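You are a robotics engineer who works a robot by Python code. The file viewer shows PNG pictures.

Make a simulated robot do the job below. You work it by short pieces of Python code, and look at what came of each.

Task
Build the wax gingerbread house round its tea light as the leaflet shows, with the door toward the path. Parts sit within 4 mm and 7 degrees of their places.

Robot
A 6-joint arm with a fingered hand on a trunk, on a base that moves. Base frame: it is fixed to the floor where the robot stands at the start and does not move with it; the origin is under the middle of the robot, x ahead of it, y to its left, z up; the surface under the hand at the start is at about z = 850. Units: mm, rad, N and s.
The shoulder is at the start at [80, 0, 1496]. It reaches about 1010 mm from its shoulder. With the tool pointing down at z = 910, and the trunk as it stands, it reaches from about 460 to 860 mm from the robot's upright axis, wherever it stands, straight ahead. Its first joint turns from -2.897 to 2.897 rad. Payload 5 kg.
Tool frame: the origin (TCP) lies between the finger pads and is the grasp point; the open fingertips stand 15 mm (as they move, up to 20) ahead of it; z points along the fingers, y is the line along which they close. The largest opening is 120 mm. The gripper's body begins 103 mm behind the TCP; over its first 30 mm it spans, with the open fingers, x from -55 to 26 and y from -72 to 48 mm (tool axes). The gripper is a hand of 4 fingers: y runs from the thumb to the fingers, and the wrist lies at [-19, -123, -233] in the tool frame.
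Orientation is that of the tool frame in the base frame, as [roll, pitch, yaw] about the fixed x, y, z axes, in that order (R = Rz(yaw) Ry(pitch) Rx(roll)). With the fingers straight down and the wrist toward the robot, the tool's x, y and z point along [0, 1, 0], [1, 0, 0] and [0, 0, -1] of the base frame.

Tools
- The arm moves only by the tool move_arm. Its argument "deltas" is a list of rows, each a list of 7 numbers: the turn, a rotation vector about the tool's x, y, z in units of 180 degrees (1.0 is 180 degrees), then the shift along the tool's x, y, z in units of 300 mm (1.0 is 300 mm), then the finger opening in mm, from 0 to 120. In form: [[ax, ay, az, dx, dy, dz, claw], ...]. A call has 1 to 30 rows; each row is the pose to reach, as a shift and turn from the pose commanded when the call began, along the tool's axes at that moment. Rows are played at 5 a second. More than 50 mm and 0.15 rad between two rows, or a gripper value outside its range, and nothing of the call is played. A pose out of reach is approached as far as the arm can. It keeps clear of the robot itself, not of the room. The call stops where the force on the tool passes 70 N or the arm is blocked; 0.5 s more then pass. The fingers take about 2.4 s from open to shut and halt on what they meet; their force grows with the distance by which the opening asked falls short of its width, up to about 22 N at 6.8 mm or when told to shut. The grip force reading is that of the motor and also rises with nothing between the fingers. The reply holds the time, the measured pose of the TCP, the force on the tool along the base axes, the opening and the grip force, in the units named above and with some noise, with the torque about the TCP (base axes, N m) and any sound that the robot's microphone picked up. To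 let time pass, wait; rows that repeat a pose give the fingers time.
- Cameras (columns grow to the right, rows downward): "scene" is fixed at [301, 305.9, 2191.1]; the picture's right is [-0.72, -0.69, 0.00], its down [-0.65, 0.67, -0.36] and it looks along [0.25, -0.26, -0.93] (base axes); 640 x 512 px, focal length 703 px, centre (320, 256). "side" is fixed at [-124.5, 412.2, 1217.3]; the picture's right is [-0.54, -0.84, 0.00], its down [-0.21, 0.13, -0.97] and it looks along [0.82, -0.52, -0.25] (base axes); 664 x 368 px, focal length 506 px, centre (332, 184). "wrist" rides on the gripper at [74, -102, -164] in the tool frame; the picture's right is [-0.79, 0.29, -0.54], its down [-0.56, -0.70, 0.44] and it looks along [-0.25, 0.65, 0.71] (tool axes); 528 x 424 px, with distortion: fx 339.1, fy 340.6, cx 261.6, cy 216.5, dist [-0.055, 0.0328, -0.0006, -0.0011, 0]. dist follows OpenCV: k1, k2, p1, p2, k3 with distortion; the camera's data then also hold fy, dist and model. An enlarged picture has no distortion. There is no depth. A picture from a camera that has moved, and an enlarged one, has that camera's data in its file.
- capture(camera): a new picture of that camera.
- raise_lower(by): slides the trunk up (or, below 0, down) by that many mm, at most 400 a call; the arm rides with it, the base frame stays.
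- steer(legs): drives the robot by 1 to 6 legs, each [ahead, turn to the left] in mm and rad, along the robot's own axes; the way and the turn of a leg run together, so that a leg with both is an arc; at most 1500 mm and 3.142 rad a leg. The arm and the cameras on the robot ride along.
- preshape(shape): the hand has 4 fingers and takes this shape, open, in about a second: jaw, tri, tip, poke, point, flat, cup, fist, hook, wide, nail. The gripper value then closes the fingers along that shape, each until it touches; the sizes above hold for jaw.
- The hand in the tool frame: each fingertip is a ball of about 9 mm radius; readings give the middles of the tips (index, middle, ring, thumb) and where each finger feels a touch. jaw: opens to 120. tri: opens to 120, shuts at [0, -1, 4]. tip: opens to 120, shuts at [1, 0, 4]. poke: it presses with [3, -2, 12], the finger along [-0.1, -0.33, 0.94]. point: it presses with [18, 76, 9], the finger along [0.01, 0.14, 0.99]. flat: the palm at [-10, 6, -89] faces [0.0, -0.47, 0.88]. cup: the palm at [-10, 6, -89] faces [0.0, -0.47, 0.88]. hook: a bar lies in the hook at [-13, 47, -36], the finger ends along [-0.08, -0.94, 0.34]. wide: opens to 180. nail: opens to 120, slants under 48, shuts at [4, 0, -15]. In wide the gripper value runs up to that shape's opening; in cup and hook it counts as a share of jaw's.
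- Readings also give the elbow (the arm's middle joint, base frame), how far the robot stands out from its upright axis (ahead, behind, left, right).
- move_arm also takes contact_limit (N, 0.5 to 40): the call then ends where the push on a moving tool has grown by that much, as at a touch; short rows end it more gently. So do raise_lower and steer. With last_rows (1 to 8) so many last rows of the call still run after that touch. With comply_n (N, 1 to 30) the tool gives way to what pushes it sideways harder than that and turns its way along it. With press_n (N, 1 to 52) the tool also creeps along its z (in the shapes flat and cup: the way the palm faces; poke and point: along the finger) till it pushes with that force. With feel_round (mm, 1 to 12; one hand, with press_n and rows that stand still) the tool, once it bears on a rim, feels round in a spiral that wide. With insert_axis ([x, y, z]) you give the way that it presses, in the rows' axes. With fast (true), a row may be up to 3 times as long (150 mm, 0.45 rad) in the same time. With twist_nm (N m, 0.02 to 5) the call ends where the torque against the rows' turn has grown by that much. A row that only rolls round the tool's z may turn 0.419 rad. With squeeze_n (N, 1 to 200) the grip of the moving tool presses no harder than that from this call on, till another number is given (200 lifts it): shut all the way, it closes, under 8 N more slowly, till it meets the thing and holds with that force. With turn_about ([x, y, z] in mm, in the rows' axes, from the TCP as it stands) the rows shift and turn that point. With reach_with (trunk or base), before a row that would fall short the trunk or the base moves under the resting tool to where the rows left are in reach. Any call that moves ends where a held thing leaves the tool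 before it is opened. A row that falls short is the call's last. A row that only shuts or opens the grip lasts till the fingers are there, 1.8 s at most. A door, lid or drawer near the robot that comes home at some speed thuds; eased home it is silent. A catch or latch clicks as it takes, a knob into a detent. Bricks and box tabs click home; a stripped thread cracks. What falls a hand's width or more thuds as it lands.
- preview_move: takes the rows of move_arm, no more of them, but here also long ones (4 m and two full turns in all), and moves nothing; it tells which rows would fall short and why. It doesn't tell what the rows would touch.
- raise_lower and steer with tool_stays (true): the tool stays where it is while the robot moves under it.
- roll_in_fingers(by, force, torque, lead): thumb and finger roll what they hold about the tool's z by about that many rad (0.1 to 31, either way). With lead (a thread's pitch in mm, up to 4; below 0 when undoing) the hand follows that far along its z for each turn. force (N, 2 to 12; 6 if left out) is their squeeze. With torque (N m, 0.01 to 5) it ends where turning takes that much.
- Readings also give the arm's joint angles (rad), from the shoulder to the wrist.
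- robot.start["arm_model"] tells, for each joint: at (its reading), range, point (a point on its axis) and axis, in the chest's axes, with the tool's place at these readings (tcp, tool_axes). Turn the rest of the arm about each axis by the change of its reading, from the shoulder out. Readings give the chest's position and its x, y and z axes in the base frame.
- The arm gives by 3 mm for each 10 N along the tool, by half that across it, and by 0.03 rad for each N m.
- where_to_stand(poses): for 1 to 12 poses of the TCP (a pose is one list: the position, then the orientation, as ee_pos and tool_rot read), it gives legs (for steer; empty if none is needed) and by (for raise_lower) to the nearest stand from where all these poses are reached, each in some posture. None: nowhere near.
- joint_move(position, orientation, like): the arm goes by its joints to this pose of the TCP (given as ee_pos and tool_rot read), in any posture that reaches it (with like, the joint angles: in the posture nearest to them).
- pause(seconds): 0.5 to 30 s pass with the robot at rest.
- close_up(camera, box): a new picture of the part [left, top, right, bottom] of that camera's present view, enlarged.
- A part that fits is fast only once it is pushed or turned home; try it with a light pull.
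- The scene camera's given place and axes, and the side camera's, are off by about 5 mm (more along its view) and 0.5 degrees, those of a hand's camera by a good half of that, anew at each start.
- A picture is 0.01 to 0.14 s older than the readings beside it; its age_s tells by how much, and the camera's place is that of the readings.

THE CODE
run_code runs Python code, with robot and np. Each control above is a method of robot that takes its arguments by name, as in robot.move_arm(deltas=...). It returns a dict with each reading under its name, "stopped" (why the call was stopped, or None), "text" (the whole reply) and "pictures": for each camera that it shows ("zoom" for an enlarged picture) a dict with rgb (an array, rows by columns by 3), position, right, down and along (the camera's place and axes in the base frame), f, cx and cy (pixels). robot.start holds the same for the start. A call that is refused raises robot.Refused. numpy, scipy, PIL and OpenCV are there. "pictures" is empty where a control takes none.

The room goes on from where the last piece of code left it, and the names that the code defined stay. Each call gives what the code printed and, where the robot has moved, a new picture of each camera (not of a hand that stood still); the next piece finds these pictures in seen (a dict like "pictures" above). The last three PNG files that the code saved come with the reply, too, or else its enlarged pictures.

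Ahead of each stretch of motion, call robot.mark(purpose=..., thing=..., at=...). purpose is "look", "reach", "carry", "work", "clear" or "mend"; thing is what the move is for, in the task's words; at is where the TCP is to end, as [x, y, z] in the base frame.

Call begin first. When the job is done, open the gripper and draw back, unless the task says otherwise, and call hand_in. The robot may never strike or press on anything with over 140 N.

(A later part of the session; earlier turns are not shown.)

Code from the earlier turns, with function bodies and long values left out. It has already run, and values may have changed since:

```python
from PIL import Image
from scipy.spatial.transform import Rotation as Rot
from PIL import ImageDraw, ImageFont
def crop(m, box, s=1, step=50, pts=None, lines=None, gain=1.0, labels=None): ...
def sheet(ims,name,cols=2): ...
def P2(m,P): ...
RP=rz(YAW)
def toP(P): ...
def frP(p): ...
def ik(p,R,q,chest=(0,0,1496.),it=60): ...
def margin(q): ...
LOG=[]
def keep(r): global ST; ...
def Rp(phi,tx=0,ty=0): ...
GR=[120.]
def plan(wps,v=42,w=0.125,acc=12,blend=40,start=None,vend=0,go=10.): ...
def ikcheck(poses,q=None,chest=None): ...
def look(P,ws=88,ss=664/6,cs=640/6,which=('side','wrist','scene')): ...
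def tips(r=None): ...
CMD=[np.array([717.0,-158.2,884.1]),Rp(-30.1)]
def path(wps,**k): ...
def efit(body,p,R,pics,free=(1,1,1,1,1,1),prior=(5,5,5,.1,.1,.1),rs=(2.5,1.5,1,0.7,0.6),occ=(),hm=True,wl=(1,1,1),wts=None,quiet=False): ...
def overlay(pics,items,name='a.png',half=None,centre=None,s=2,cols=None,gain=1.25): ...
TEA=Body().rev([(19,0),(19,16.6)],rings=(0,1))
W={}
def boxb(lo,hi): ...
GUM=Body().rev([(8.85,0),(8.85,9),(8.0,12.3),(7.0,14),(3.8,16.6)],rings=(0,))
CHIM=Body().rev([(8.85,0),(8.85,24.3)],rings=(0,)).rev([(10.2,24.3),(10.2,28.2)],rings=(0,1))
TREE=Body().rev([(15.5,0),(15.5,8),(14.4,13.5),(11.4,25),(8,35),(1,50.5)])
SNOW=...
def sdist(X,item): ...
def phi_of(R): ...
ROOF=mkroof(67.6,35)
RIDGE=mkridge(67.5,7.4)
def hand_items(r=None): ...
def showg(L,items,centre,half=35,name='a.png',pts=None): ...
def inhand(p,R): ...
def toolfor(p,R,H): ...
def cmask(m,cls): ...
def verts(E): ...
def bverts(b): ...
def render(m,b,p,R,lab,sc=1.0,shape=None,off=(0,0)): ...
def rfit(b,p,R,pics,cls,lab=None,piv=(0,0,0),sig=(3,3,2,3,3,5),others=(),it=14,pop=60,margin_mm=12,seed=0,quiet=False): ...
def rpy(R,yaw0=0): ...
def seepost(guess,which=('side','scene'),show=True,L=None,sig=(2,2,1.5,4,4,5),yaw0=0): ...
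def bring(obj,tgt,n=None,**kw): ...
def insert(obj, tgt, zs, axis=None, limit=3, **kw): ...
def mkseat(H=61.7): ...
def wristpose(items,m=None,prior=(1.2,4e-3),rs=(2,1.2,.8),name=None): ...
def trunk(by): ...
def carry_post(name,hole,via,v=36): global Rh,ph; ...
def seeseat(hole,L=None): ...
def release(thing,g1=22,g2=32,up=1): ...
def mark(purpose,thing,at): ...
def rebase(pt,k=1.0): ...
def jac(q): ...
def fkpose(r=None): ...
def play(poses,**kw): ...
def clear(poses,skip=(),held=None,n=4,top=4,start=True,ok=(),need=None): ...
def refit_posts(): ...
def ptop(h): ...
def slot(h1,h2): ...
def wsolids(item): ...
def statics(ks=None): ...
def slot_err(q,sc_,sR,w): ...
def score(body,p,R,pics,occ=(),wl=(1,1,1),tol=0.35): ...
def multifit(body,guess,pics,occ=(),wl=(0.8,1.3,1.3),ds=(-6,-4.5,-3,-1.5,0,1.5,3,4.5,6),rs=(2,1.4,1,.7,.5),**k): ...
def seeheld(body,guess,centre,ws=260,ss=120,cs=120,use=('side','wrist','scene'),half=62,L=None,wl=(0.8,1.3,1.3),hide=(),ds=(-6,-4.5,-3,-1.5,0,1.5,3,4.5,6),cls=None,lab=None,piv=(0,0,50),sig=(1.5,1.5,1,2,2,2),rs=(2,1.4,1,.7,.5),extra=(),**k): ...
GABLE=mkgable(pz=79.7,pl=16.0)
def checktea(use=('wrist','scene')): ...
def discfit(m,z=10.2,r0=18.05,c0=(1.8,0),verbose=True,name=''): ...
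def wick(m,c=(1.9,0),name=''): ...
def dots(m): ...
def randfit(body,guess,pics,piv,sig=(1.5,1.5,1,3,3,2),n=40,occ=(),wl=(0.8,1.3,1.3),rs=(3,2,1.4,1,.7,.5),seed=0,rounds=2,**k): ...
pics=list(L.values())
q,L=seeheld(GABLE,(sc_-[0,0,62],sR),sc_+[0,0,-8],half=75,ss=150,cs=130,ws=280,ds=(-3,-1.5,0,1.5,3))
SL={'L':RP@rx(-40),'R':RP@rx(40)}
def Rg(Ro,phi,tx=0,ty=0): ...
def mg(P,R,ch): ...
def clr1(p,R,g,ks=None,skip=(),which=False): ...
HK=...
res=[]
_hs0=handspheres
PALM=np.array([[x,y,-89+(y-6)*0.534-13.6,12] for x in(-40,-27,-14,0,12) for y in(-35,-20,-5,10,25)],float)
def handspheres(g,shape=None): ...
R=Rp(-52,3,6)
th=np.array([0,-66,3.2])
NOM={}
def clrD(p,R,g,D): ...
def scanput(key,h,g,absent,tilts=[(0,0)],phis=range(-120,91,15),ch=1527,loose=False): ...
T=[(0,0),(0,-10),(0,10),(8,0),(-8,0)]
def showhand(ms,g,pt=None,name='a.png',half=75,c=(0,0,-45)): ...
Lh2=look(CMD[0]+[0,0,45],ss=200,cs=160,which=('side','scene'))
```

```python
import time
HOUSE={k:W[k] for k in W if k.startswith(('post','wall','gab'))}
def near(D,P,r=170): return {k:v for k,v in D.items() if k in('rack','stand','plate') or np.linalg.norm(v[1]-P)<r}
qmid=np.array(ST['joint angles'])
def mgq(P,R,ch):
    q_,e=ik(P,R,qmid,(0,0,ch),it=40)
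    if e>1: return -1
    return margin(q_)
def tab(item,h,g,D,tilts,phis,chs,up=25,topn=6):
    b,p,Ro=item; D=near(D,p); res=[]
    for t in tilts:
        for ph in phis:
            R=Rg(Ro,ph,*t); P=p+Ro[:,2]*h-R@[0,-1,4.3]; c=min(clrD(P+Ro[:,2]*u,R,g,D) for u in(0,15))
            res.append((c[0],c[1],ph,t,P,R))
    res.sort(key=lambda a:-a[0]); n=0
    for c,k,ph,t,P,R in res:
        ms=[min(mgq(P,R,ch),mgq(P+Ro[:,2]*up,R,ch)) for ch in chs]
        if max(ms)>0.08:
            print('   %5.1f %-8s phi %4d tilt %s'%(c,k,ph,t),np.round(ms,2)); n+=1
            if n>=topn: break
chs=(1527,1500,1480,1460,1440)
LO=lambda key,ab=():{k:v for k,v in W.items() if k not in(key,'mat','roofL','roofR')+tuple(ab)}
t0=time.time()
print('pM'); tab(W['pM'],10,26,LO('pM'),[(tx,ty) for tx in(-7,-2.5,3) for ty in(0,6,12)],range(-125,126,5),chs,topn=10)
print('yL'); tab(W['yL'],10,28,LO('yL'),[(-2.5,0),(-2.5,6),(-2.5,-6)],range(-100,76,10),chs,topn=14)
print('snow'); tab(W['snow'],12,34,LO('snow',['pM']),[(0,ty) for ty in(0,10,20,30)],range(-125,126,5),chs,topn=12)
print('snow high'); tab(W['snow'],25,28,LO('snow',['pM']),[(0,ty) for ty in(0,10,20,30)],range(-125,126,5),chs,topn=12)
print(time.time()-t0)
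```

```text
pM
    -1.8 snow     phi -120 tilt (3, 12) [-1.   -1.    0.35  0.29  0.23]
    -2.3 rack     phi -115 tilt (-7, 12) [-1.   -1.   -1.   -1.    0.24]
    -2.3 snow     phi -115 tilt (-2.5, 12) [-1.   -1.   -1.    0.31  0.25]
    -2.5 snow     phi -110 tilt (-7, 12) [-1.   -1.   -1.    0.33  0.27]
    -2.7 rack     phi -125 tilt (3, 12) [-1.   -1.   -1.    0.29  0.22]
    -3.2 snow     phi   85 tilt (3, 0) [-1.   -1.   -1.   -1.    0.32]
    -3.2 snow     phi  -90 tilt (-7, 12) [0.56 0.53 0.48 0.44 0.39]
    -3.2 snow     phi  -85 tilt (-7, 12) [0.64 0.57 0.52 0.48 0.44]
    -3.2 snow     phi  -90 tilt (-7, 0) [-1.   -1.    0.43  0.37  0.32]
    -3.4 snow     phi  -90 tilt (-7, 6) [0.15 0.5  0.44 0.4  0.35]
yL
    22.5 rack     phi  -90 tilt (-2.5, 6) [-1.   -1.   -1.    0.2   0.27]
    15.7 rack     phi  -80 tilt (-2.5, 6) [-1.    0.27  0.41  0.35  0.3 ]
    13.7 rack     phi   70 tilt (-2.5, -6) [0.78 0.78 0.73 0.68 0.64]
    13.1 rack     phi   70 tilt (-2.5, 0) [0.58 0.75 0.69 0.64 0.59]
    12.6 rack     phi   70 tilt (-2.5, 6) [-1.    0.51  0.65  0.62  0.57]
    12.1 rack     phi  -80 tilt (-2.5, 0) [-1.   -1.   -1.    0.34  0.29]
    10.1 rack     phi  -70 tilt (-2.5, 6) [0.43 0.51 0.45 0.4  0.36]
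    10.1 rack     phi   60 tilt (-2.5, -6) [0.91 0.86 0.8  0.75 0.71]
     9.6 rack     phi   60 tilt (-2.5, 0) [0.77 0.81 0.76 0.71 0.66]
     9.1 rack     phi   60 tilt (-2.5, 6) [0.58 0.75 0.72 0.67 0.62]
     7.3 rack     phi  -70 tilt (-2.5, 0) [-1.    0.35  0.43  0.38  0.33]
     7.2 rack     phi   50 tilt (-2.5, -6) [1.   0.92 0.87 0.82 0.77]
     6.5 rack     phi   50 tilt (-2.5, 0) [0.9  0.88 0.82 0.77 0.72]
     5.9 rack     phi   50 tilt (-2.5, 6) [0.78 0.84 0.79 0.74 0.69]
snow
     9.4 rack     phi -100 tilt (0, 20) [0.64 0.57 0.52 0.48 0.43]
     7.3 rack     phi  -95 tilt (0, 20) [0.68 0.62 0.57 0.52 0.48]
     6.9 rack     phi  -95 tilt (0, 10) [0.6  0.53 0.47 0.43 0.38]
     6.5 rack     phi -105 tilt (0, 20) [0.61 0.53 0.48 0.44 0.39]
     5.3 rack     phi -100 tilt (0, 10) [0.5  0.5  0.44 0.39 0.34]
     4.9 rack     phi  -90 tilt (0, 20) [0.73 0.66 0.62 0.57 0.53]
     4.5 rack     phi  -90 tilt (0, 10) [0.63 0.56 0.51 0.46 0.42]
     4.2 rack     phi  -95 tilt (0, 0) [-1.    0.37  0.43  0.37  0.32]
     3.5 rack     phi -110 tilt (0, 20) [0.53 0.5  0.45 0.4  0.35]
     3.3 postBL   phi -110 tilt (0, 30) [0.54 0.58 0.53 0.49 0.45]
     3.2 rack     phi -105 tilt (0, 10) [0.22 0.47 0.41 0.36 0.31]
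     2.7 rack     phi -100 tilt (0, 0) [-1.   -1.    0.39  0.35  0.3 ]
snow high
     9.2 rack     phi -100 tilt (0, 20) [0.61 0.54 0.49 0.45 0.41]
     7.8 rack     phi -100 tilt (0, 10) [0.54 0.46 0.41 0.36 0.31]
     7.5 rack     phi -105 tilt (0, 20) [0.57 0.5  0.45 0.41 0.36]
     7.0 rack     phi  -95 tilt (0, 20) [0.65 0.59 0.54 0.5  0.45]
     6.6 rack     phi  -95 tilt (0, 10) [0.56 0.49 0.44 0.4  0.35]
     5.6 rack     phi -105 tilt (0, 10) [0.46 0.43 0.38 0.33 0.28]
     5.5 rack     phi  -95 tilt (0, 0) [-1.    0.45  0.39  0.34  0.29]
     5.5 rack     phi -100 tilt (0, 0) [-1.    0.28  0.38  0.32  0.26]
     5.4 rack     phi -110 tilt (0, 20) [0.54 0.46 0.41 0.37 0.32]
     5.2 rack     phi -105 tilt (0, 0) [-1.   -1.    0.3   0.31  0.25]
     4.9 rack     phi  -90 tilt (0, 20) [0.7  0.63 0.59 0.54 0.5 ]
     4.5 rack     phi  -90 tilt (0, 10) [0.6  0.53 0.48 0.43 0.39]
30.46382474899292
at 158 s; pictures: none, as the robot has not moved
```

```python
chs=(1527,1500,1480,1460)
def PO(key,ab=()): return {k:v for k,v in {**HOUSE,**NOM}.items() if k!=key and k not in ab}
for ty in(0,5,8,12):
    R1=Rg(W['ridge'][2],-90,0,ty); R2=Rg(RP,-90,0,ty)
    print('ridge ty',ty,'pick',[round(mgq(W['ridge'][1]+[0,0,14],R1,c),2) for c in chs],'put',[[round(mgq(frP([0,0,z]),R2,c),2) for z in(119,145)] for c in chs])
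TL=[(tx,ty) for tx in(0,) for ty in(10,20,30,40)]
for h,g in((16,34),(24,30)):
    print('treeL_',h); tab(NOM['treeL_'],h,g,PO('treeL_'),TL,range(-125,-59,5),chs,topn=6)
    print('treeR_ after snow',h); tab(NOM['treeR_'],h,g,PO('treeR_'),TL,range(-140,-9,5),chs,topn=6)
print('snow_ first'); tab(NOM['snow_'],12,32,PO('snow_',['treeR_']),TL,range(-125,-59,5),chs,topn=5)
print('snow_ last'); tab(NOM['snow_'],27,22,PO('snow_'),TL,range(-140,-39,5),chs,topn=5)
```

```text
ridge ty 0 pick [-1, -1, -1, -1] put [[np.float64(0.19), np.float64(0.14)], [np.float64(0.13), np.float64(0.08)], [np.float64(0.09), np.float64(0.04)], [np.float64(0.05), np.float64(0.0)]]
ridge ty 5 pick [-1, -1, np.float64(0.28), np.float64(0.51)] put [[np.float64(0.25), np.float64(0.19)], [np.float64(0.19), np.float64(0.13)], [np.float64(0.15), np.float64(0.09)], [np.float64(0.1), np.float64(0.05)]]
ridge ty 8 pick [-1, np.float64(0.19), np.float64(0.51), np.float64(0.64)] put [[np.float64(0.29), np.float64(0.23)], [np.float64(0.23), np.float64(0.17)], [np.float64(0.18), np.float64(0.13)], [np.float64(0.14), np.float64(0.08)]]
ridge ty 12 pick [-1, np.float64(0.52), np.float64(0.66), np.float64(0.69)] put [[np.float64(0.35), np.float64(0.29)], [np.float64(0.28), np.float64(0.22)], [np.float64(0.24), np.float64(0.18)], [np.float64(0.19), np.float64(0.13)]]
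treeL_ 16
    23.5 roofL_   phi -125 tilt (0, 40) [0.27 0.22 0.18 0.15]
    21.4 roofL_   phi -120 tilt (0, 40) [0.34 0.29 0.26 0.22]
    20.5 roofL_   phi -115 tilt (0, 40) [0.42 0.37 0.34 0.3 ]
    20.0 roofL_   phi -115 tilt (0, 30) [0.32 0.26 0.22 0.18]
    19.8 roofL_   phi -110 tilt (0, 40) [0.51 0.46 0.42 0.39]
    19.7 roofL_   phi -115 tilt (0, 20) [0.2  0.14 0.1  0.06]
treeR_ after snow 16
    10.6 roofR_   phi  -25 tilt (0, 40) [0.65 0.6  0.56 0.52]
    10.5 snow_    phi  -30 tilt (0, 40) [0.71 0.66 0.62 0.58]
     9.3 roofR_   phi  -30 tilt (0, 30) [0.75 0.69 0.64 0.6 ]
     8.3 roofR_   phi  -20 tilt (0, 40) [0.59 0.54 0.5  0.46]
     8.1 snow_    phi  -35 tilt (0, 40) [0.78 0.73 0.69 0.65]
     8.1 snow_    phi  -35 tilt (0, 30) [0.81 0.75 0.7  0.65]
treeL_ 24
    19.5 roofL_   phi -120 tilt (0, 40) [0.33 0.28 0.24 0.21]
    19.0 roofL_   phi -125 tilt (0, 40) [0.25 0.21 0.17 0.14]
    18.1 roofL_   phi -115 tilt (0, 40) [0.41 0.36 0.32 0.29]
    17.0 roofL_   phi -115 tilt (0, 30) [0.3  0.25 0.21 0.17]
    16.5 roofL_   phi -120 tilt (0, 30) [0.23 0.18 0.14 0.1 ]
    16.1 roofL_   phi -110 tilt (0, 20) [0.24 0.19 0.14 0.1 ]
treeR_ after snow 24
     9.4 snow_    phi  -40 tilt (0, 40) [0.84 0.78 0.73 0.68]
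     9.1 roofR_   phi  -40 tilt (0, 30) [0.77 0.69 0.64 0.59]
     9.0 roofR_   phi  -35 tilt (0, 40) [0.77 0.71 0.67 0.63]
     7.6 snow_    phi  -45 tilt (0, 40) [0.82 0.74 0.69 0.64]
     7.5 snow_    phi  -45 tilt (0, 30) [0.74 0.66 0.61 0.56]
     7.5 snow_    phi  -45 tilt (0, 20) [0.68 0.61 0.56 0.51]
snow_ first
    18.2 postFR   phi -110 tilt (0, 40) [0.73 0.65 0.59 0.54]
    18.2 postFR   phi -110 tilt (0, 30) [0.63 0.57 0.52 0.48]
    17.8 roofR_   phi -105 tilt (0, 40) [0.71 0.62 0.57 0.51]
    17.4 postFR   phi -115 tilt (0, 40) [0.67 0.64 0.61 0.57]
    16.9 roofR_   phi -105 tilt (0, 30) [0.69 0.61 0.56 0.51]
snow_ last
     4.7 treeR_   phi -135 tilt (0, 40) [0.33 0.28 0.25 0.21]
     3.2 treeR_   phi -130 tilt (0, 40) [0.41 0.36 0.32 0.29]
     2.9 roofL_   phi -140 tilt (0, 40) [0.26 0.21 0.18 0.14]
     1.9 treeR_   phi -130 tilt (0, 30) [0.3  0.24 0.2  0.17]
     1.8 treeR_   phi -125 tilt (0, 40) [0.49 0.44 0.4  0.36]
at 158 s; pictures: none, as the robot has not moved
```

```python
RTEA=Rp(-52,3,6); TH=np.array([0,-66.5,2.5])
def teapose(x,y,z): return frP([x,y,z])-RTEA@TH
p0,R0=CMD
rel_=[(p0+[0,0,0.6],R0,16),(p0+[0,0,0.6],R0,16),(p0+[0,0,2],R0,26)]
c0=[CMD[0].copy(),CMD[1].copy()]; g0=GR[0]
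GR[0]=26
ps=plan([(p0+[0,0,52],R0,55,18),(teapose(-14,0,136),RTEA,112)],start=(p0+[0,0,2],R0),v=40,acc=12)[1]
GR[0]=g0
print(len(ps)); clear(ps,start=False,skip=('plate',),top=5); print(ikcheck(rel_+ps)[:3])
for p,R,g in ps: print(toP(p),round(g))
```

```text
14
clear [('gabF', 7.1), ('postFR', 22.7), ('wallR', 23.2), ('postFL', 23.3), ('wallL', 23.5)]
(np.float64(0.0), np.float64(0.51), np.float64(0.14))
[-48.49   0.85  95.25] 28
[-48.49   0.85 103.05] 32
[-48.49   0.85 115.87] 40
[-47.74   0.32 131.54] 49
[-41.62  -3.99 139.95] 59
[-31.43 -11.17 140.78] 68
[-21.08 -18.46 139.76] 76
[-10.73 -25.76 138.74] 83
[ -0.37 -33.05 137.72] 91
[  9.35 -39.9  136.76] 99
[ 16.98 -45.28 136.01] 104
[ 22.48 -49.15 135.47] 109
[ 25.83 -51.51 135.14] 111
[ 27.05 -52.37 135.02] 112
at 158 s; pictures: none, as the robot has not moved
```

```python
mark('clear','door gable',ps[-1][0])
r=play(rel_+ps)
print('thumb P',toP(tips()[3]))
```

```text
rows 17 ik [0.0, 0.51, 0.14]
t 162.3 pos [ 626.3 -156.4 1019.9] P [ 27.9  -54.33 133.14] phi -51.50 zdir [0.046, 0.104, -0.993] F [-0.5, 0.0, -0.4] open 84.8 gf 0.1 stopped None
   tips [12.6, 51.8, 5.8] [-11.2, 52.7, 5.0] [-0.1, -53.5, 3.7] chest [-1.4, -0.2, 1527.1] ["joints allow a turn about the tool's z of: [1.222, -2.443]"]
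   err vs cmd [ 1.11 -1.82 -1.88] [-1.82  3.47  3.37]
   fk err [ 0.48 -0.85 -1.95] [-0.75  3.6   4.7 ]
thumb P [ -5.26 -12.19 132.31]
at 162 s; pictures: scene, wrist, side
```

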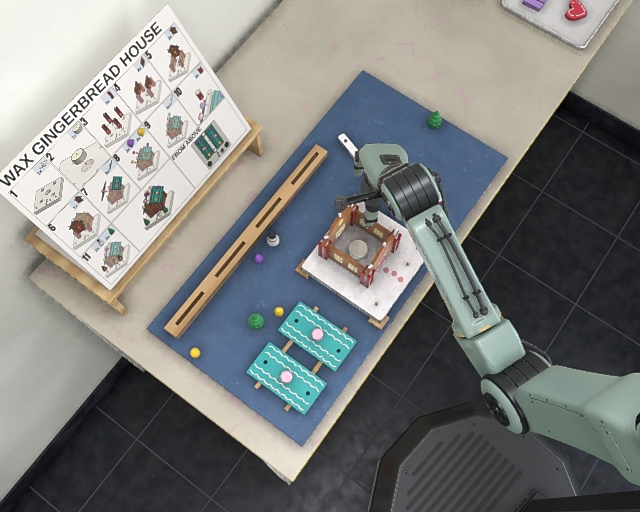

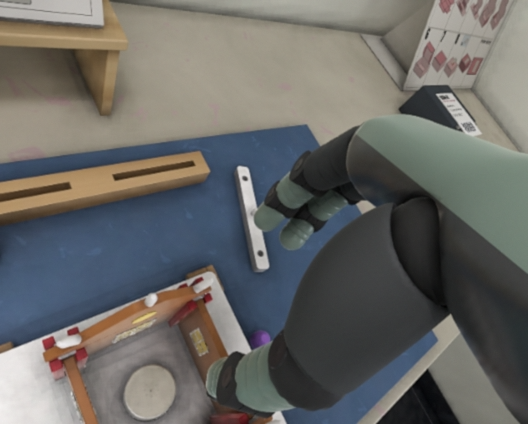

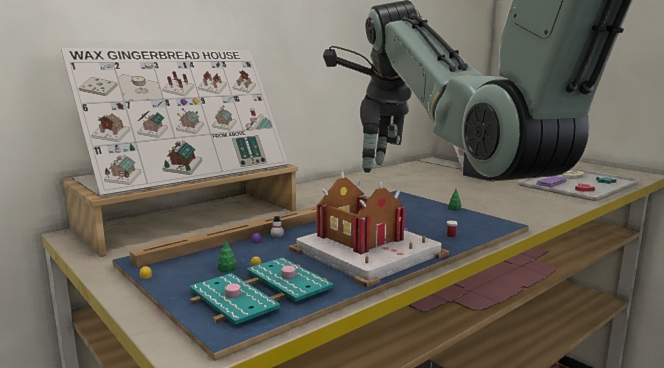

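```python
rr=robot.capture(camera='side'); print(rr['text']); print(r['text'])
Lg=look(frP([0,0,60]),ss=130,cs=110,ws=330)
```

```text
taken
time_s: 162.3
ee_pos: [626.3, -156.4, 1019.9]
tool_rot: [-3.088, -0.101, 0.803]
force: [-0.5, 0.0, -0.4]
wrist_torque: [0.02, 0.01, -0.05]
opening: 84.8
grasp_force: 0.1
shape: tri
fingertips: [[12.6, 51.8, 5.8], [-11.2, 52.7, 5.0], [-33.3, -7.9, -66.2], [-0.1, -53.5, 3.7]]
joint angles: [0.248, 0.225, 0.0, 1.808, -0.206, -1.468, 0.511]
elbow: [203.2, -30.2, 1138.4]
joints allow a turn about the tool's z of: [1.222, -2.443]
trunk travel left (down, up): [-806.0, 34.0]
robot x, y, heading: [0.9, -1.3, -0.001]
stands out: [692.0, 296.0, 338.0, 338.0]
chest position: [-1.4, -0.2, 1527.1]
chest axes: [[1.0, 0.0, 0.0], [0.0, 1.0, 0.0], [0.0, 0.0, 1.0]]
at 163 s; pictures: 463_zoom.png, 465_zoom.png, 466_zoom.png
```

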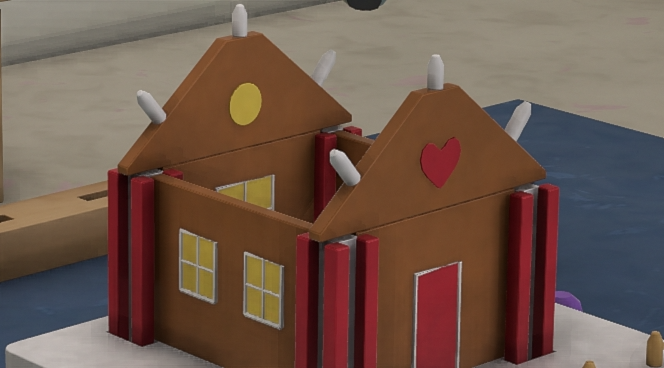

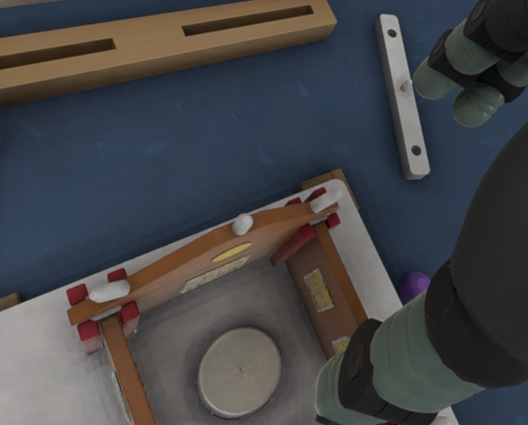

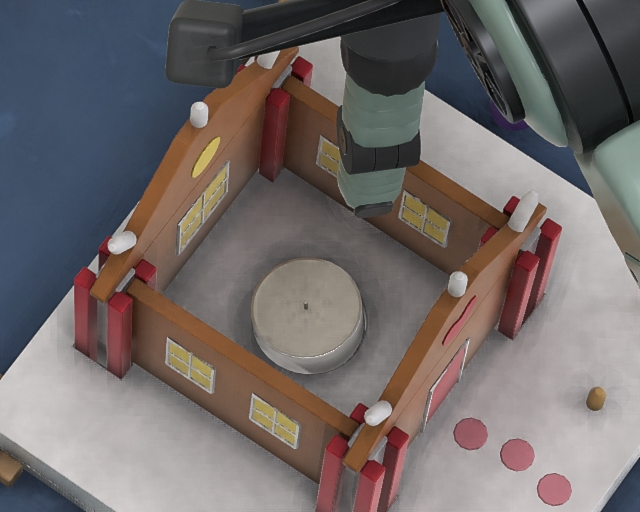

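```python
rr=robot.capture(camera='side'); print(rr['time_s'],rr['opening'],rr['fingertips'],rr['ee_pos'])
print(Lg['side']['st']['time_s'],Lg['side']['st']['opening'],Lg['scene']['st']['time_s'],Lg['scene']['st']['opening'])
Lg=look(frP([0,0,60]),ss=130,cs=110,ws=330)
print(Lg['scene']['st']['time_s'],Lg['scene']['st']['opening'])
pics=[Lg['side'],Lg['scene']]
for k in('gabB','gabF'):
    occ=sum([wsolids(W[j]) for j in W if j.startswith(('post','wall','gab')) and j!=k],[])
    qq=efit(GABLE,W[k][1],W[k][2],pics,rs=(1.5,1,.7,.5),wl=(0.8,1.3,1.3),occ=occ); print(k,score(GABLE,*qq,pics,occ,(0.8,1.3,1.3)),'peg tips',[toP(qq[0]+qq[1]@(c+R[:,2]*p[-1,1])) for p,c,R in GABLE.revs])
    W[k]=[GABLE,*qq]
overlay(pics,[W['gabB'],W['gabF']],half=90,centre=frP([0,0,65]))
wick(Lg['scene'],(2,0)); discfit(Lg['scene'])
```

```text
Traceback (most recent call last):
  File "code112", line 2, in <module>
    rr=robot.capture(camera='side'); print(rr['time_s'],rr['opening'],rr['fingertips'],rr['ee_pos'])
                                           ~~^^^^^^^^^^
KeyError: 'time_s'
at 163 s; pictures: none, as the robot has not moved
```

```python
print(rr.keys()); print(rr['text'][:400]); print(Lg['side']['st'].keys())
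Lg=look(frP([0,0,60]),ss=130,cs=110,ws=330)
pics=[Lg['side'],Lg['scene']]
for k in('gabB','gabF'):
    occ=sum([wsolids(W[j]) for j in W if j.startswith(('post','wall','gab')) and j!=k],[])
    qq=efit(GABLE,W[k][1],W[k][2],pics,rs=(1.5,1,.7,.5),wl=(0.8,1.3,1.3),occ=occ); print(k,score(GABLE,*qq,pics,occ,(0.8,1.3,1.3)),'peg tips',[toP(qq[0]+qq[1]@(c+R[:,2]*p[-1,1])) for p,c,R in GABLE.revs])
    W[k]=[GABLE,*qq]
overlay(pics,[W['gabB'],W['gabF']],half=90,centre=frP([0,0,65]))
wick(Lg['scene'],(2,0)); discfit(Lg['scene'])
```

```text
dict_keys(['stopped', 'text', 'taken', 'pictures'])
taken
dict_keys(['stopped', 'text', '5.10 times; it has an f, cx and cy of its own'])
fit P [49.83  0.54  0.48] rot deg (plate axes) [ 0.11 -0.04  0.3 ] ['side 181/268', 'scene 204/266']
gabB [146.93 168.98] peg tips [array([ 49.76,   0.32, 117.68]), array([49.52, 49.25, 92.52]), array([ 50.03, -48.52,  92.34])]
fit P [-49.92   0.79   0.91] rot deg (plate axes) [0.34 0.04 0.86] ['side 165/311', 'scene 294/355']
gabF [151.69 263.55] peg tips [array([-49.83,   0.1 , 118.1 ]), array([-50.59,  49.13,  93.15]), array([-49.12, -48.63,  92.57])]
 wick x 2.44 y 0.02
 n 162 centre [2.35 0.06] tilt back 7.7 side 0.0 r 18.03 rms 0.09
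at 163 s; pictures: a.png
```

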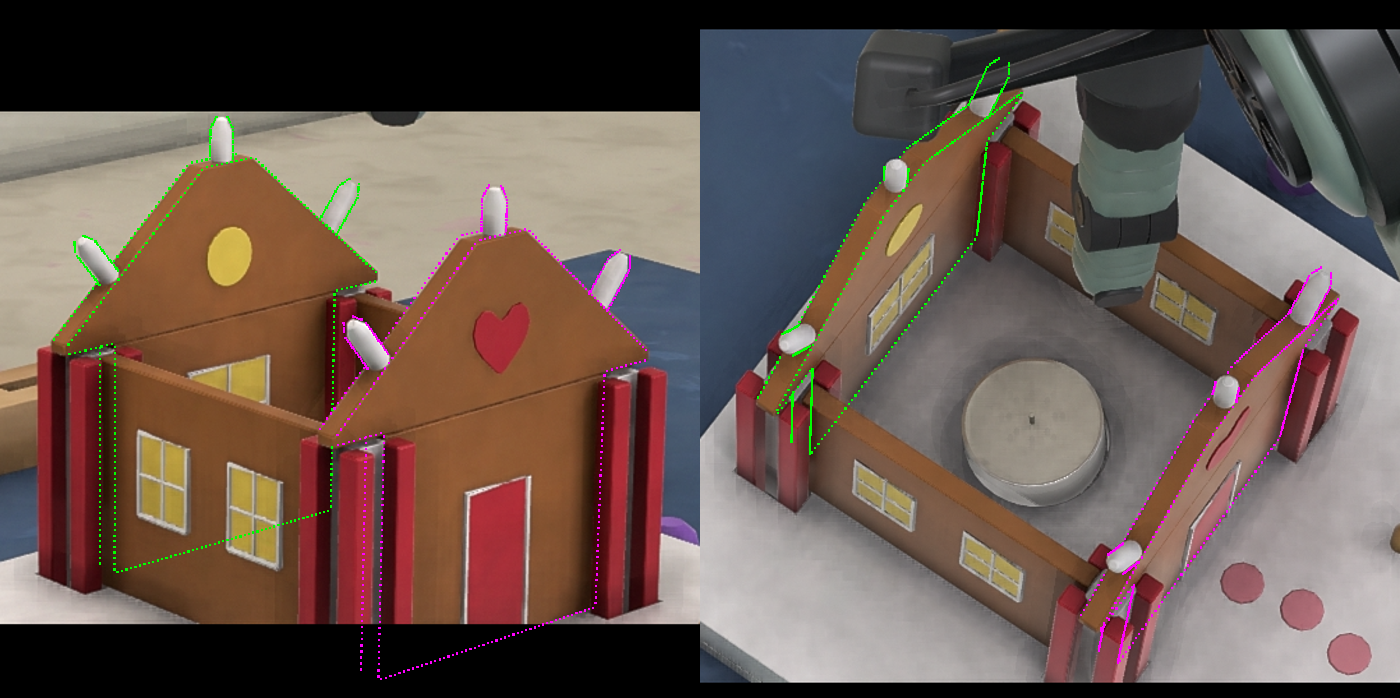

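```python
HOUSE={k:W[k] for k in W if k.startswith(('post','wall','gab'))}
clear([(CMD[0]-[0,0,z],CMD[1],112) for z in(25,50,80,115)],skip=('plate','tea'),need=8)
mark('mend','tea light',teapose(-13,0,19))
r=trunk(-49)
print('thumb P',toP(tips()[3]), 'fk',toP(fkpose()[0]+fkpose()[1]@ST['fingertips'][3]))
Lg=look(frP([0,0,70]),ss=150,cs=120,ws=400)
pt,Rt,_=wristpose(statics(),m=Lg['wrist'],prior=(1.5,5e-3),rs=(3.5,2.5,1.5,.9,.6),name='b.png')
print('thumb by wrist fit',toP(pt+Rt@ST['fingertips'][3]))
showhand([Lg['side'],Lg['scene']],ST['opening'],pt=(pt,Rt),c=(0,-30,-20),half=70)
```

```text
clear [('postFR', 16.2), ('wallR', 16.5), ('gabB', 19.1), ('postFL', 19.2)]
t 163.7 pos [ 626.4 -155.9  972.9] P [ 28.07 -53.84  86.14] phi -51.45 zdir [0.045, 0.104, -0.994] F [-0.5, -0.9, -0.9] open 112.2 gf 0.0 stopped None
   tips [11.4, 65.2, 5.2] [-10.7, 65.2, 5.6] [0.2, -66.0, 4.2] chest [-1.4, -0.6, 1479.1] []
   err vs cmd [ 1.21 -1.32  0.12]
thumb P [-12.66  -1.74  85.51] fk [-13.47  -2.24  83.79]
wrist fit 849 / 1323 tool P [ 26.83 -53.94  84.69] vs CMD [-0.22 -1.57 -1.33] rot [-0.48  2.49  6.  ] vs read [-1.24 -0.1  -1.45] vs given [-0.95  1.36 -0.48]
thumb by wrist fit [-13.98  -1.91  84.05]
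at 164 s; pictures: scene, wrist, side, b.png, a.png
```

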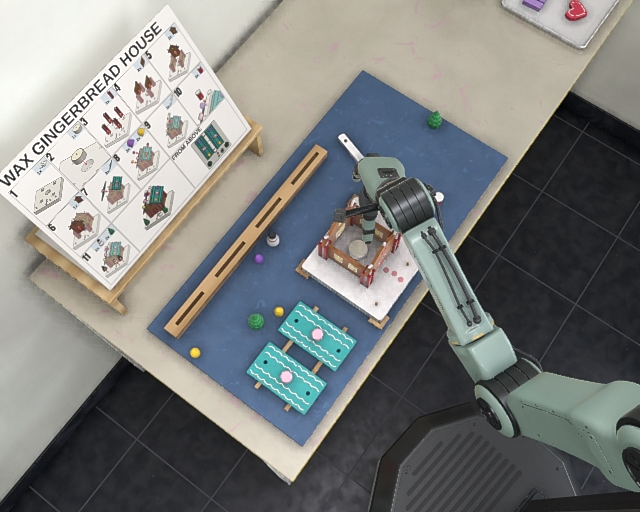

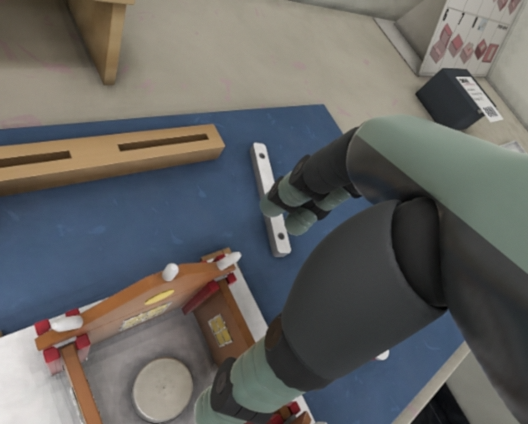

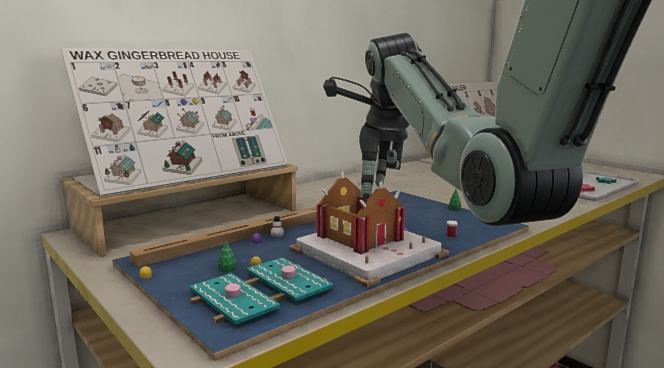

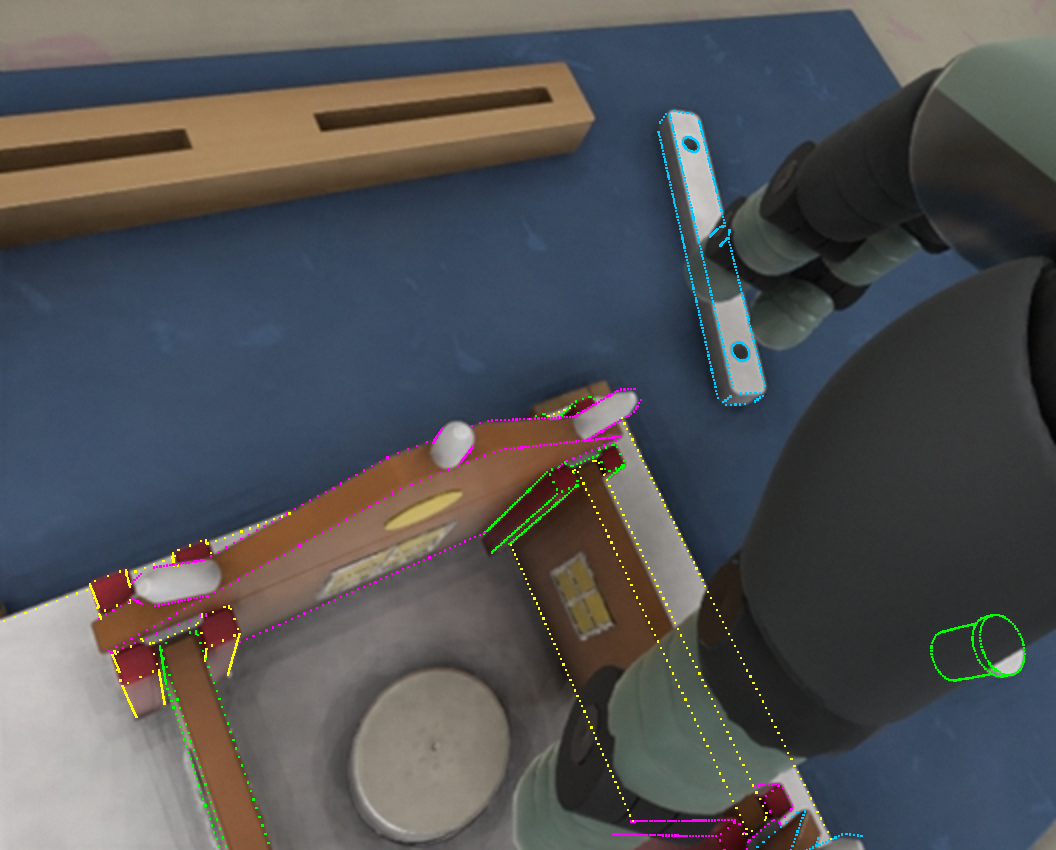

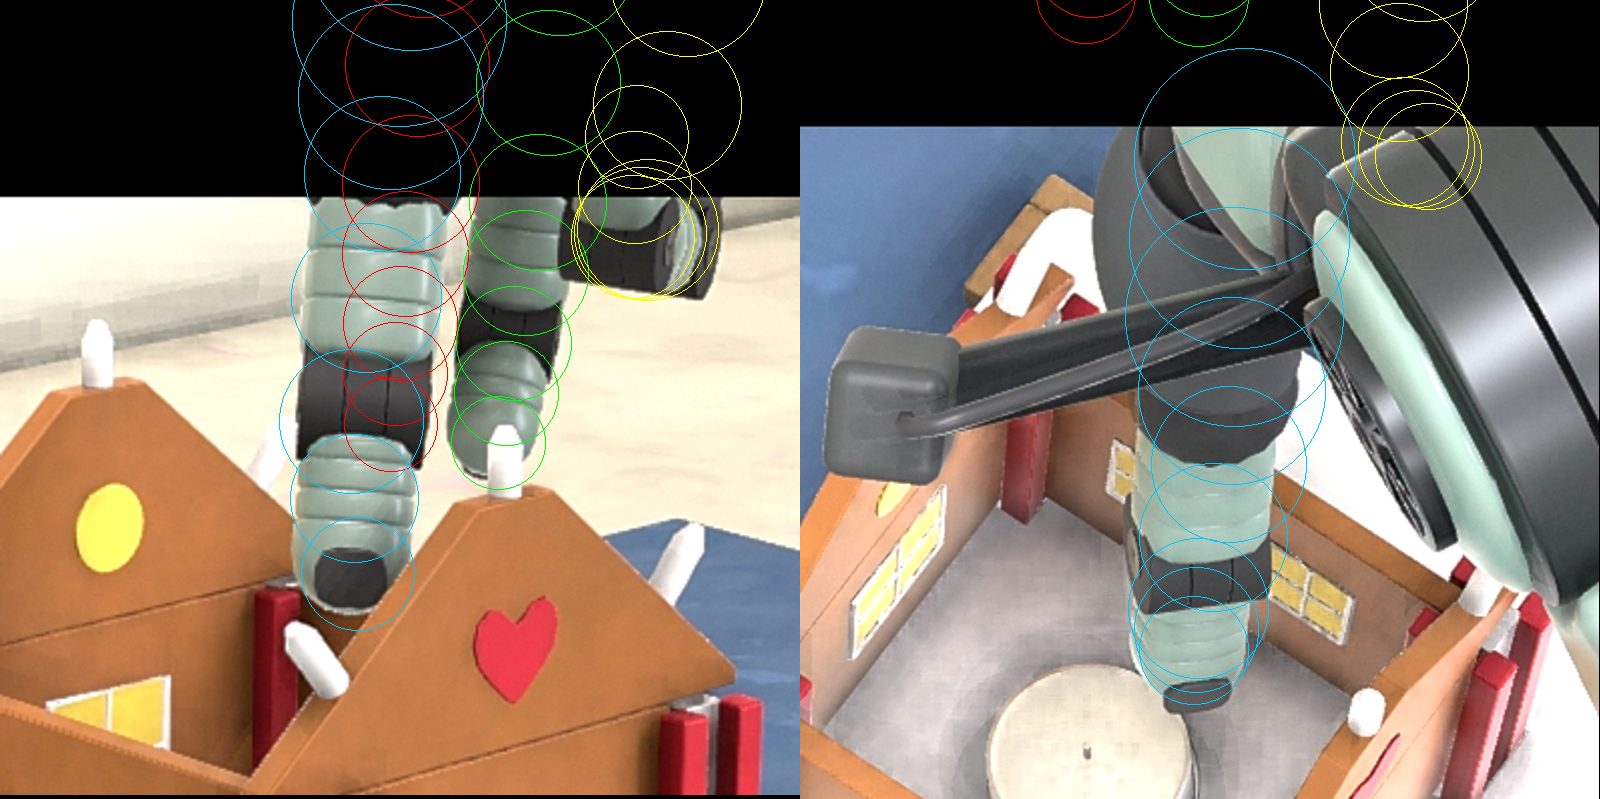

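```python
thw=toP(pt+Rt@ST['fingertips'][3])
d=RP@(np.array([-14.5,0,25.5])-thw)
ps=path([(CMD[0]+d,CMD[1],112)],v=25,acc=8); clear(ps,skip=('plate','tea'),need=8)
r=play(ps)
Lg=look(frP([0,0,45]),ss=150,cs=107,ws=400)
pt,Rt,_=wristpose(statics(),m=Lg['wrist'],prior=(1.5,5e-3),rs=(3.5,2.5,1.5,.9,.6),name='b.png')
thw=toP(pt+Rt@ST['fingertips'][3]); print('thumb by wrist fit',thw)
```

```text
clear [('wallR', 16.5), ('postFL', 17.5), ('gabF', 19.1), ('gabB', 19.6)]
rows 6 ik [0.0, 0.55, 0.05]
t 165.2 pos [ 624.6 -154.6  912.9] P [ 26.46 -52.31  26.14] phi -51.38 zdir [0.045, 0.105, -0.993] F [0.0, -0.1, -1.4] open 112.2 gf 0.0 stopped None
   tips [11.4, 65.2, 5.2] [-10.7, 65.2, 5.6] [0.2, -66.0, 4.2] chest [-1.2, -0.6, 1479.1] ["joints allow a turn about the tool's z of: [2.269, -2.618]"]
   err vs cmd [ 0.19 -1.84 -1.33] [-1.13  4.18  5.47]
   fk err [-0.11 -1.77 -1.36] [-2.36  3.14  4.02]
wrist fit 761 / 1241 tool P [ 26.11 -51.81  25.66] vs CMD [-0.42 -1.35 -1.81] rot [-2.03  3.25  5.24] vs read [-0.35  0.5  -0.48] vs given [-1.28 -0.74 -0.97]
thumb by wrist fit [-14.66   0.26  24.97]
at 165 s; pictures: scene, wrist, side, b.png
```

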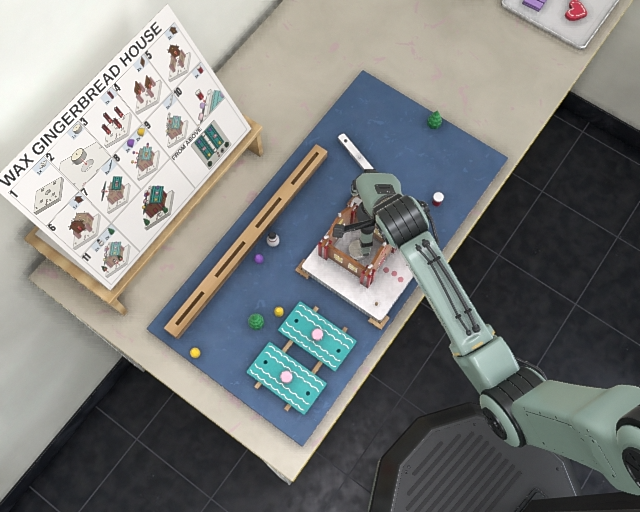

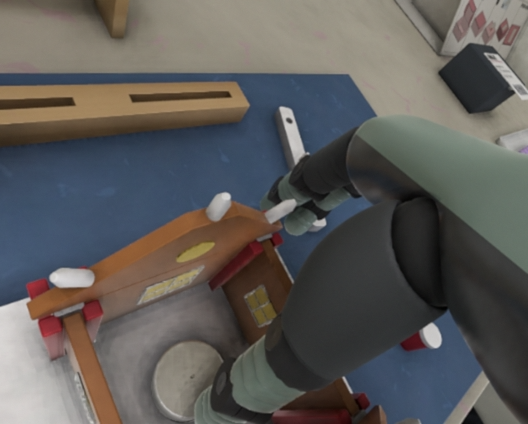

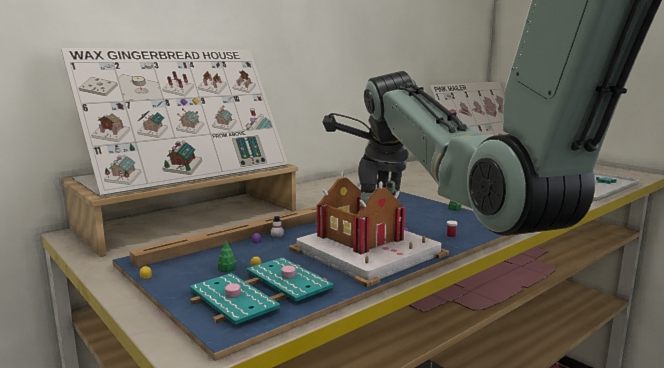

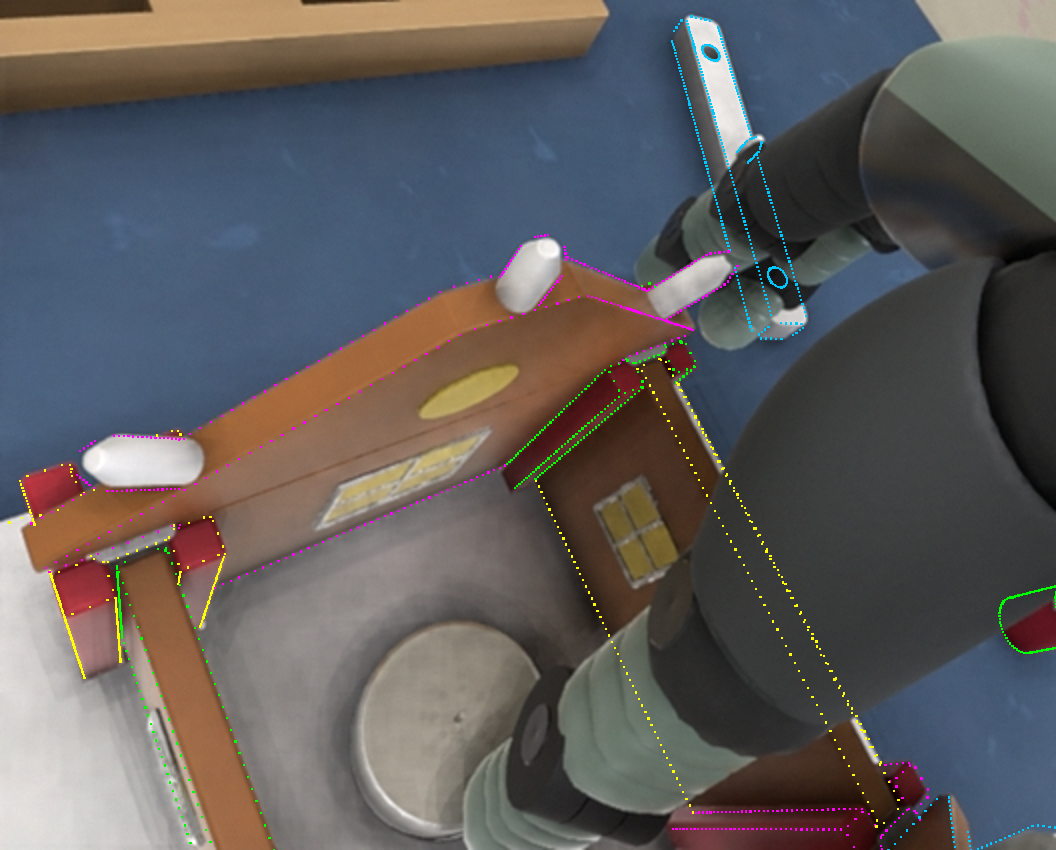

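```python
c0=[CMD[0].copy(),CMD[1].copy()]; f0=fkpose()[0]
ps=[(c0[0]-[0,0,z],c0[1],112) for z in(2,4,5.3,6.3,7.1,7.8,8.5,9.2)]
r=play(ps,contact_limit=2.5)
dz=fkpose()[0]-f0; print('moved',dz@RP, r['touch'] if 'touch' in r else None)
if r['stopped']: CMD[:]=[c0[0]+[0,0,dz[2]],c0[1]]
Lg=look(frP([0,0,15]),cs=107,ws=200,which=('wrist','scene'))
wick(Lg['scene'],(2,0)); discfit(Lg['scene'])
sheet([Image.fromarray(Lg[c]['rgb']) for c in Lg],'a.png',2)
```

```text
rows 8 ik [0.0, 0.7, 0.01]
t 167.1 pos [ 624.6 -153.5  902.7] P [ 26.61 -51.22  15.94] phi -51.38 zdir [0.045, 0.105, -0.993] F [0.9, 0.6, 0.0] open 112.2 gf 0.0 stopped None
   tips [11.4, 65.2, 5.2] [-10.7, 65.2, 5.6] [0.2, -66.0, 4.2] chest [-1.4, -0.6, 1479.1] ["joints allow a turn about the tool's z of: [2.269, -2.618]"]
   err vs cmd [ 0.19 -0.74 -2.33] [-1.13  4.18  5.47]
   fk err [ 0.02 -1.42 -1.46] [-0.69  4.11  4.81]
moved [ 0.13  0.35 -9.3 ] None
 wick x 0.50 y -0.52
 n 78 centre [ 0.43 -0.  ] tilt back -4.2 side 0.0 r 18.51 rms 0.07
at 167 s; pictures: scene, wrist, side, a.png
```

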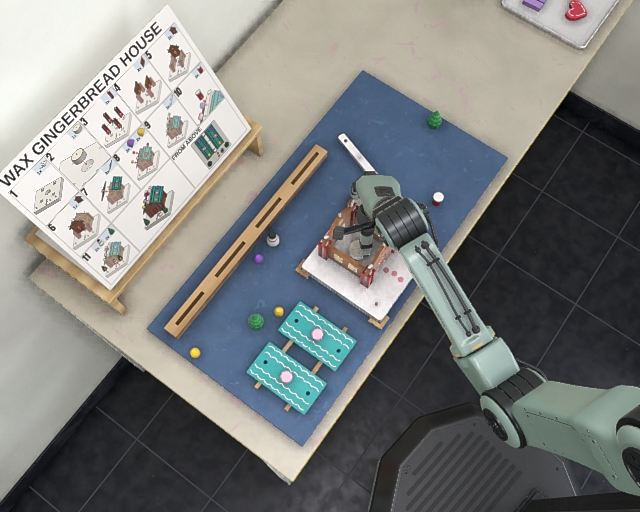

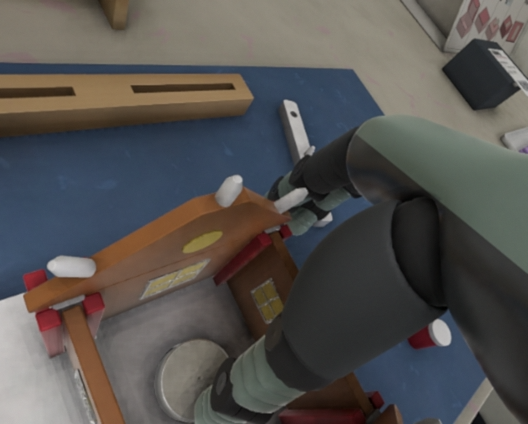

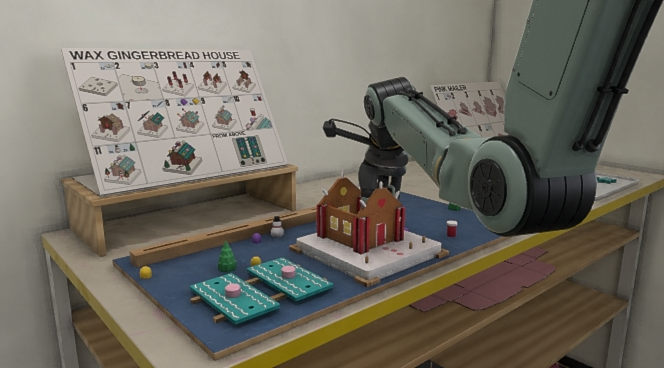

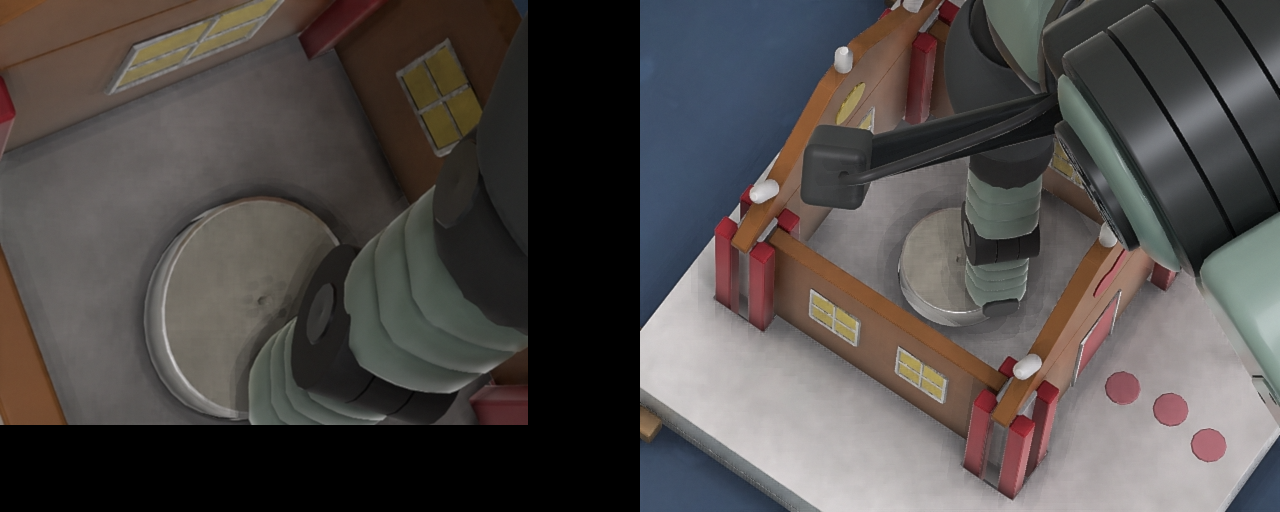

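```python
Lg=look(frP([0,0,15]),cs=107,ws=400,which=('wrist','scene'))
pt,Rt,_=wristpose(statics(),m=Lg['wrist'],prior=(1.5,5e-3),rs=(3.5,2.5,1.5,.9,.6))
print('thumb',toP(pt+Rt@ST['fingertips'][3]))
mw=look(frP([0,0,8]),ws=130,which=('wrist',))['wrist']; mw['C'],mw['R']=Lg['wrist']['C'].copy(),Lg['wrist']['R'].copy()
pics=[mw,Lg['scene']]
occ=sum([wsolids(W[j]) for j in W if j.startswith(('post','wall','gab','plate'))],[])
qq=randfit(TEA,(frP([0,0,-5.7]),RP),pics,(0,0,8),sig=(.7,.7,1,2,3,0),n=20,occ=occ,wl=(1.3,1,1),rs=(1.5,1,.7,.5),free=(1,1,1,1,1,0))
print(toP(qq[0]),np.degrees(Rot.from_matrix(RP.T@qq[1]).as_rotvec()))
overlay(pics,[(TEA,*qq),W['plate']],half=32,centre=frP([0,0,6]))
for i,l in enumerate(LOG[:12]): print(i,l['time_s'],l['shape'],l['opening'],toP(np.array(l['ee_pos'])),toP(tips(l)[3]),l['force'],l.get('touch'),(l['stopped'] or '')[:30])
```

```text
wrist fit 565 / 1047 tool P [ 26.01 -51.95  16.41] vs CMD [-0.51 -1.48 -1.86] rot [-1.69  3.33  6.69] vs read [-0.6  -0.73  0.47] vs given [1.26 0.21 0.02]
thumb [-14.83   0.06  15.74]
  score [65. 84.] P [-0.39  3.19 -2.03]
  score [64. 85.] P [-0.49  3.13 -1.88]
  score [66. 83.] P [-0.35  3.17 -2.27]
  score [66. 80.] P [-0.27  3.17 -2.49]
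[-0.39  3.19 -2.03] [ 6.91 -0.21 -0.1 ]
Traceback (most recent call last):
  File "code117", line 10, in <module>
    overlay(pics,[(TEA,*qq),W['plate']],half=32,centre=frP([0,0,6]))
    ~~~~~~~^^^^^^^^^^^^^^^^^^^^^^^^^^^^^^^^^^^^^^^^^^^^^^^^^^^^^^^^^
  File "code26", line 111, in overlay
    X,T=b.samples((m['C']-p)@R); X=X@R.T+p
        ~~~~~~~~~^^^^^^^^^^^^^^
  File "code26", line 69, in samples
    X,T=np.array(X),np.array(T); v=~hidden(Cl,X,s.solids)
                                    ~~~~~~^^^^^^^^^^^^^^^
  File "code26", line 23, in hidden
    h=np.zeros(len(X),bool); D=C-X; Ld=np.linalg.norm(D,axis=1); D=D/Ld[:,None]
                               ~^~
ValueError: operands could not be broadcast together with shapes (3,) (0,)
at 167 s; pictures: 490_zoom.png, 491_zoom.png, 493_zoom.png
```

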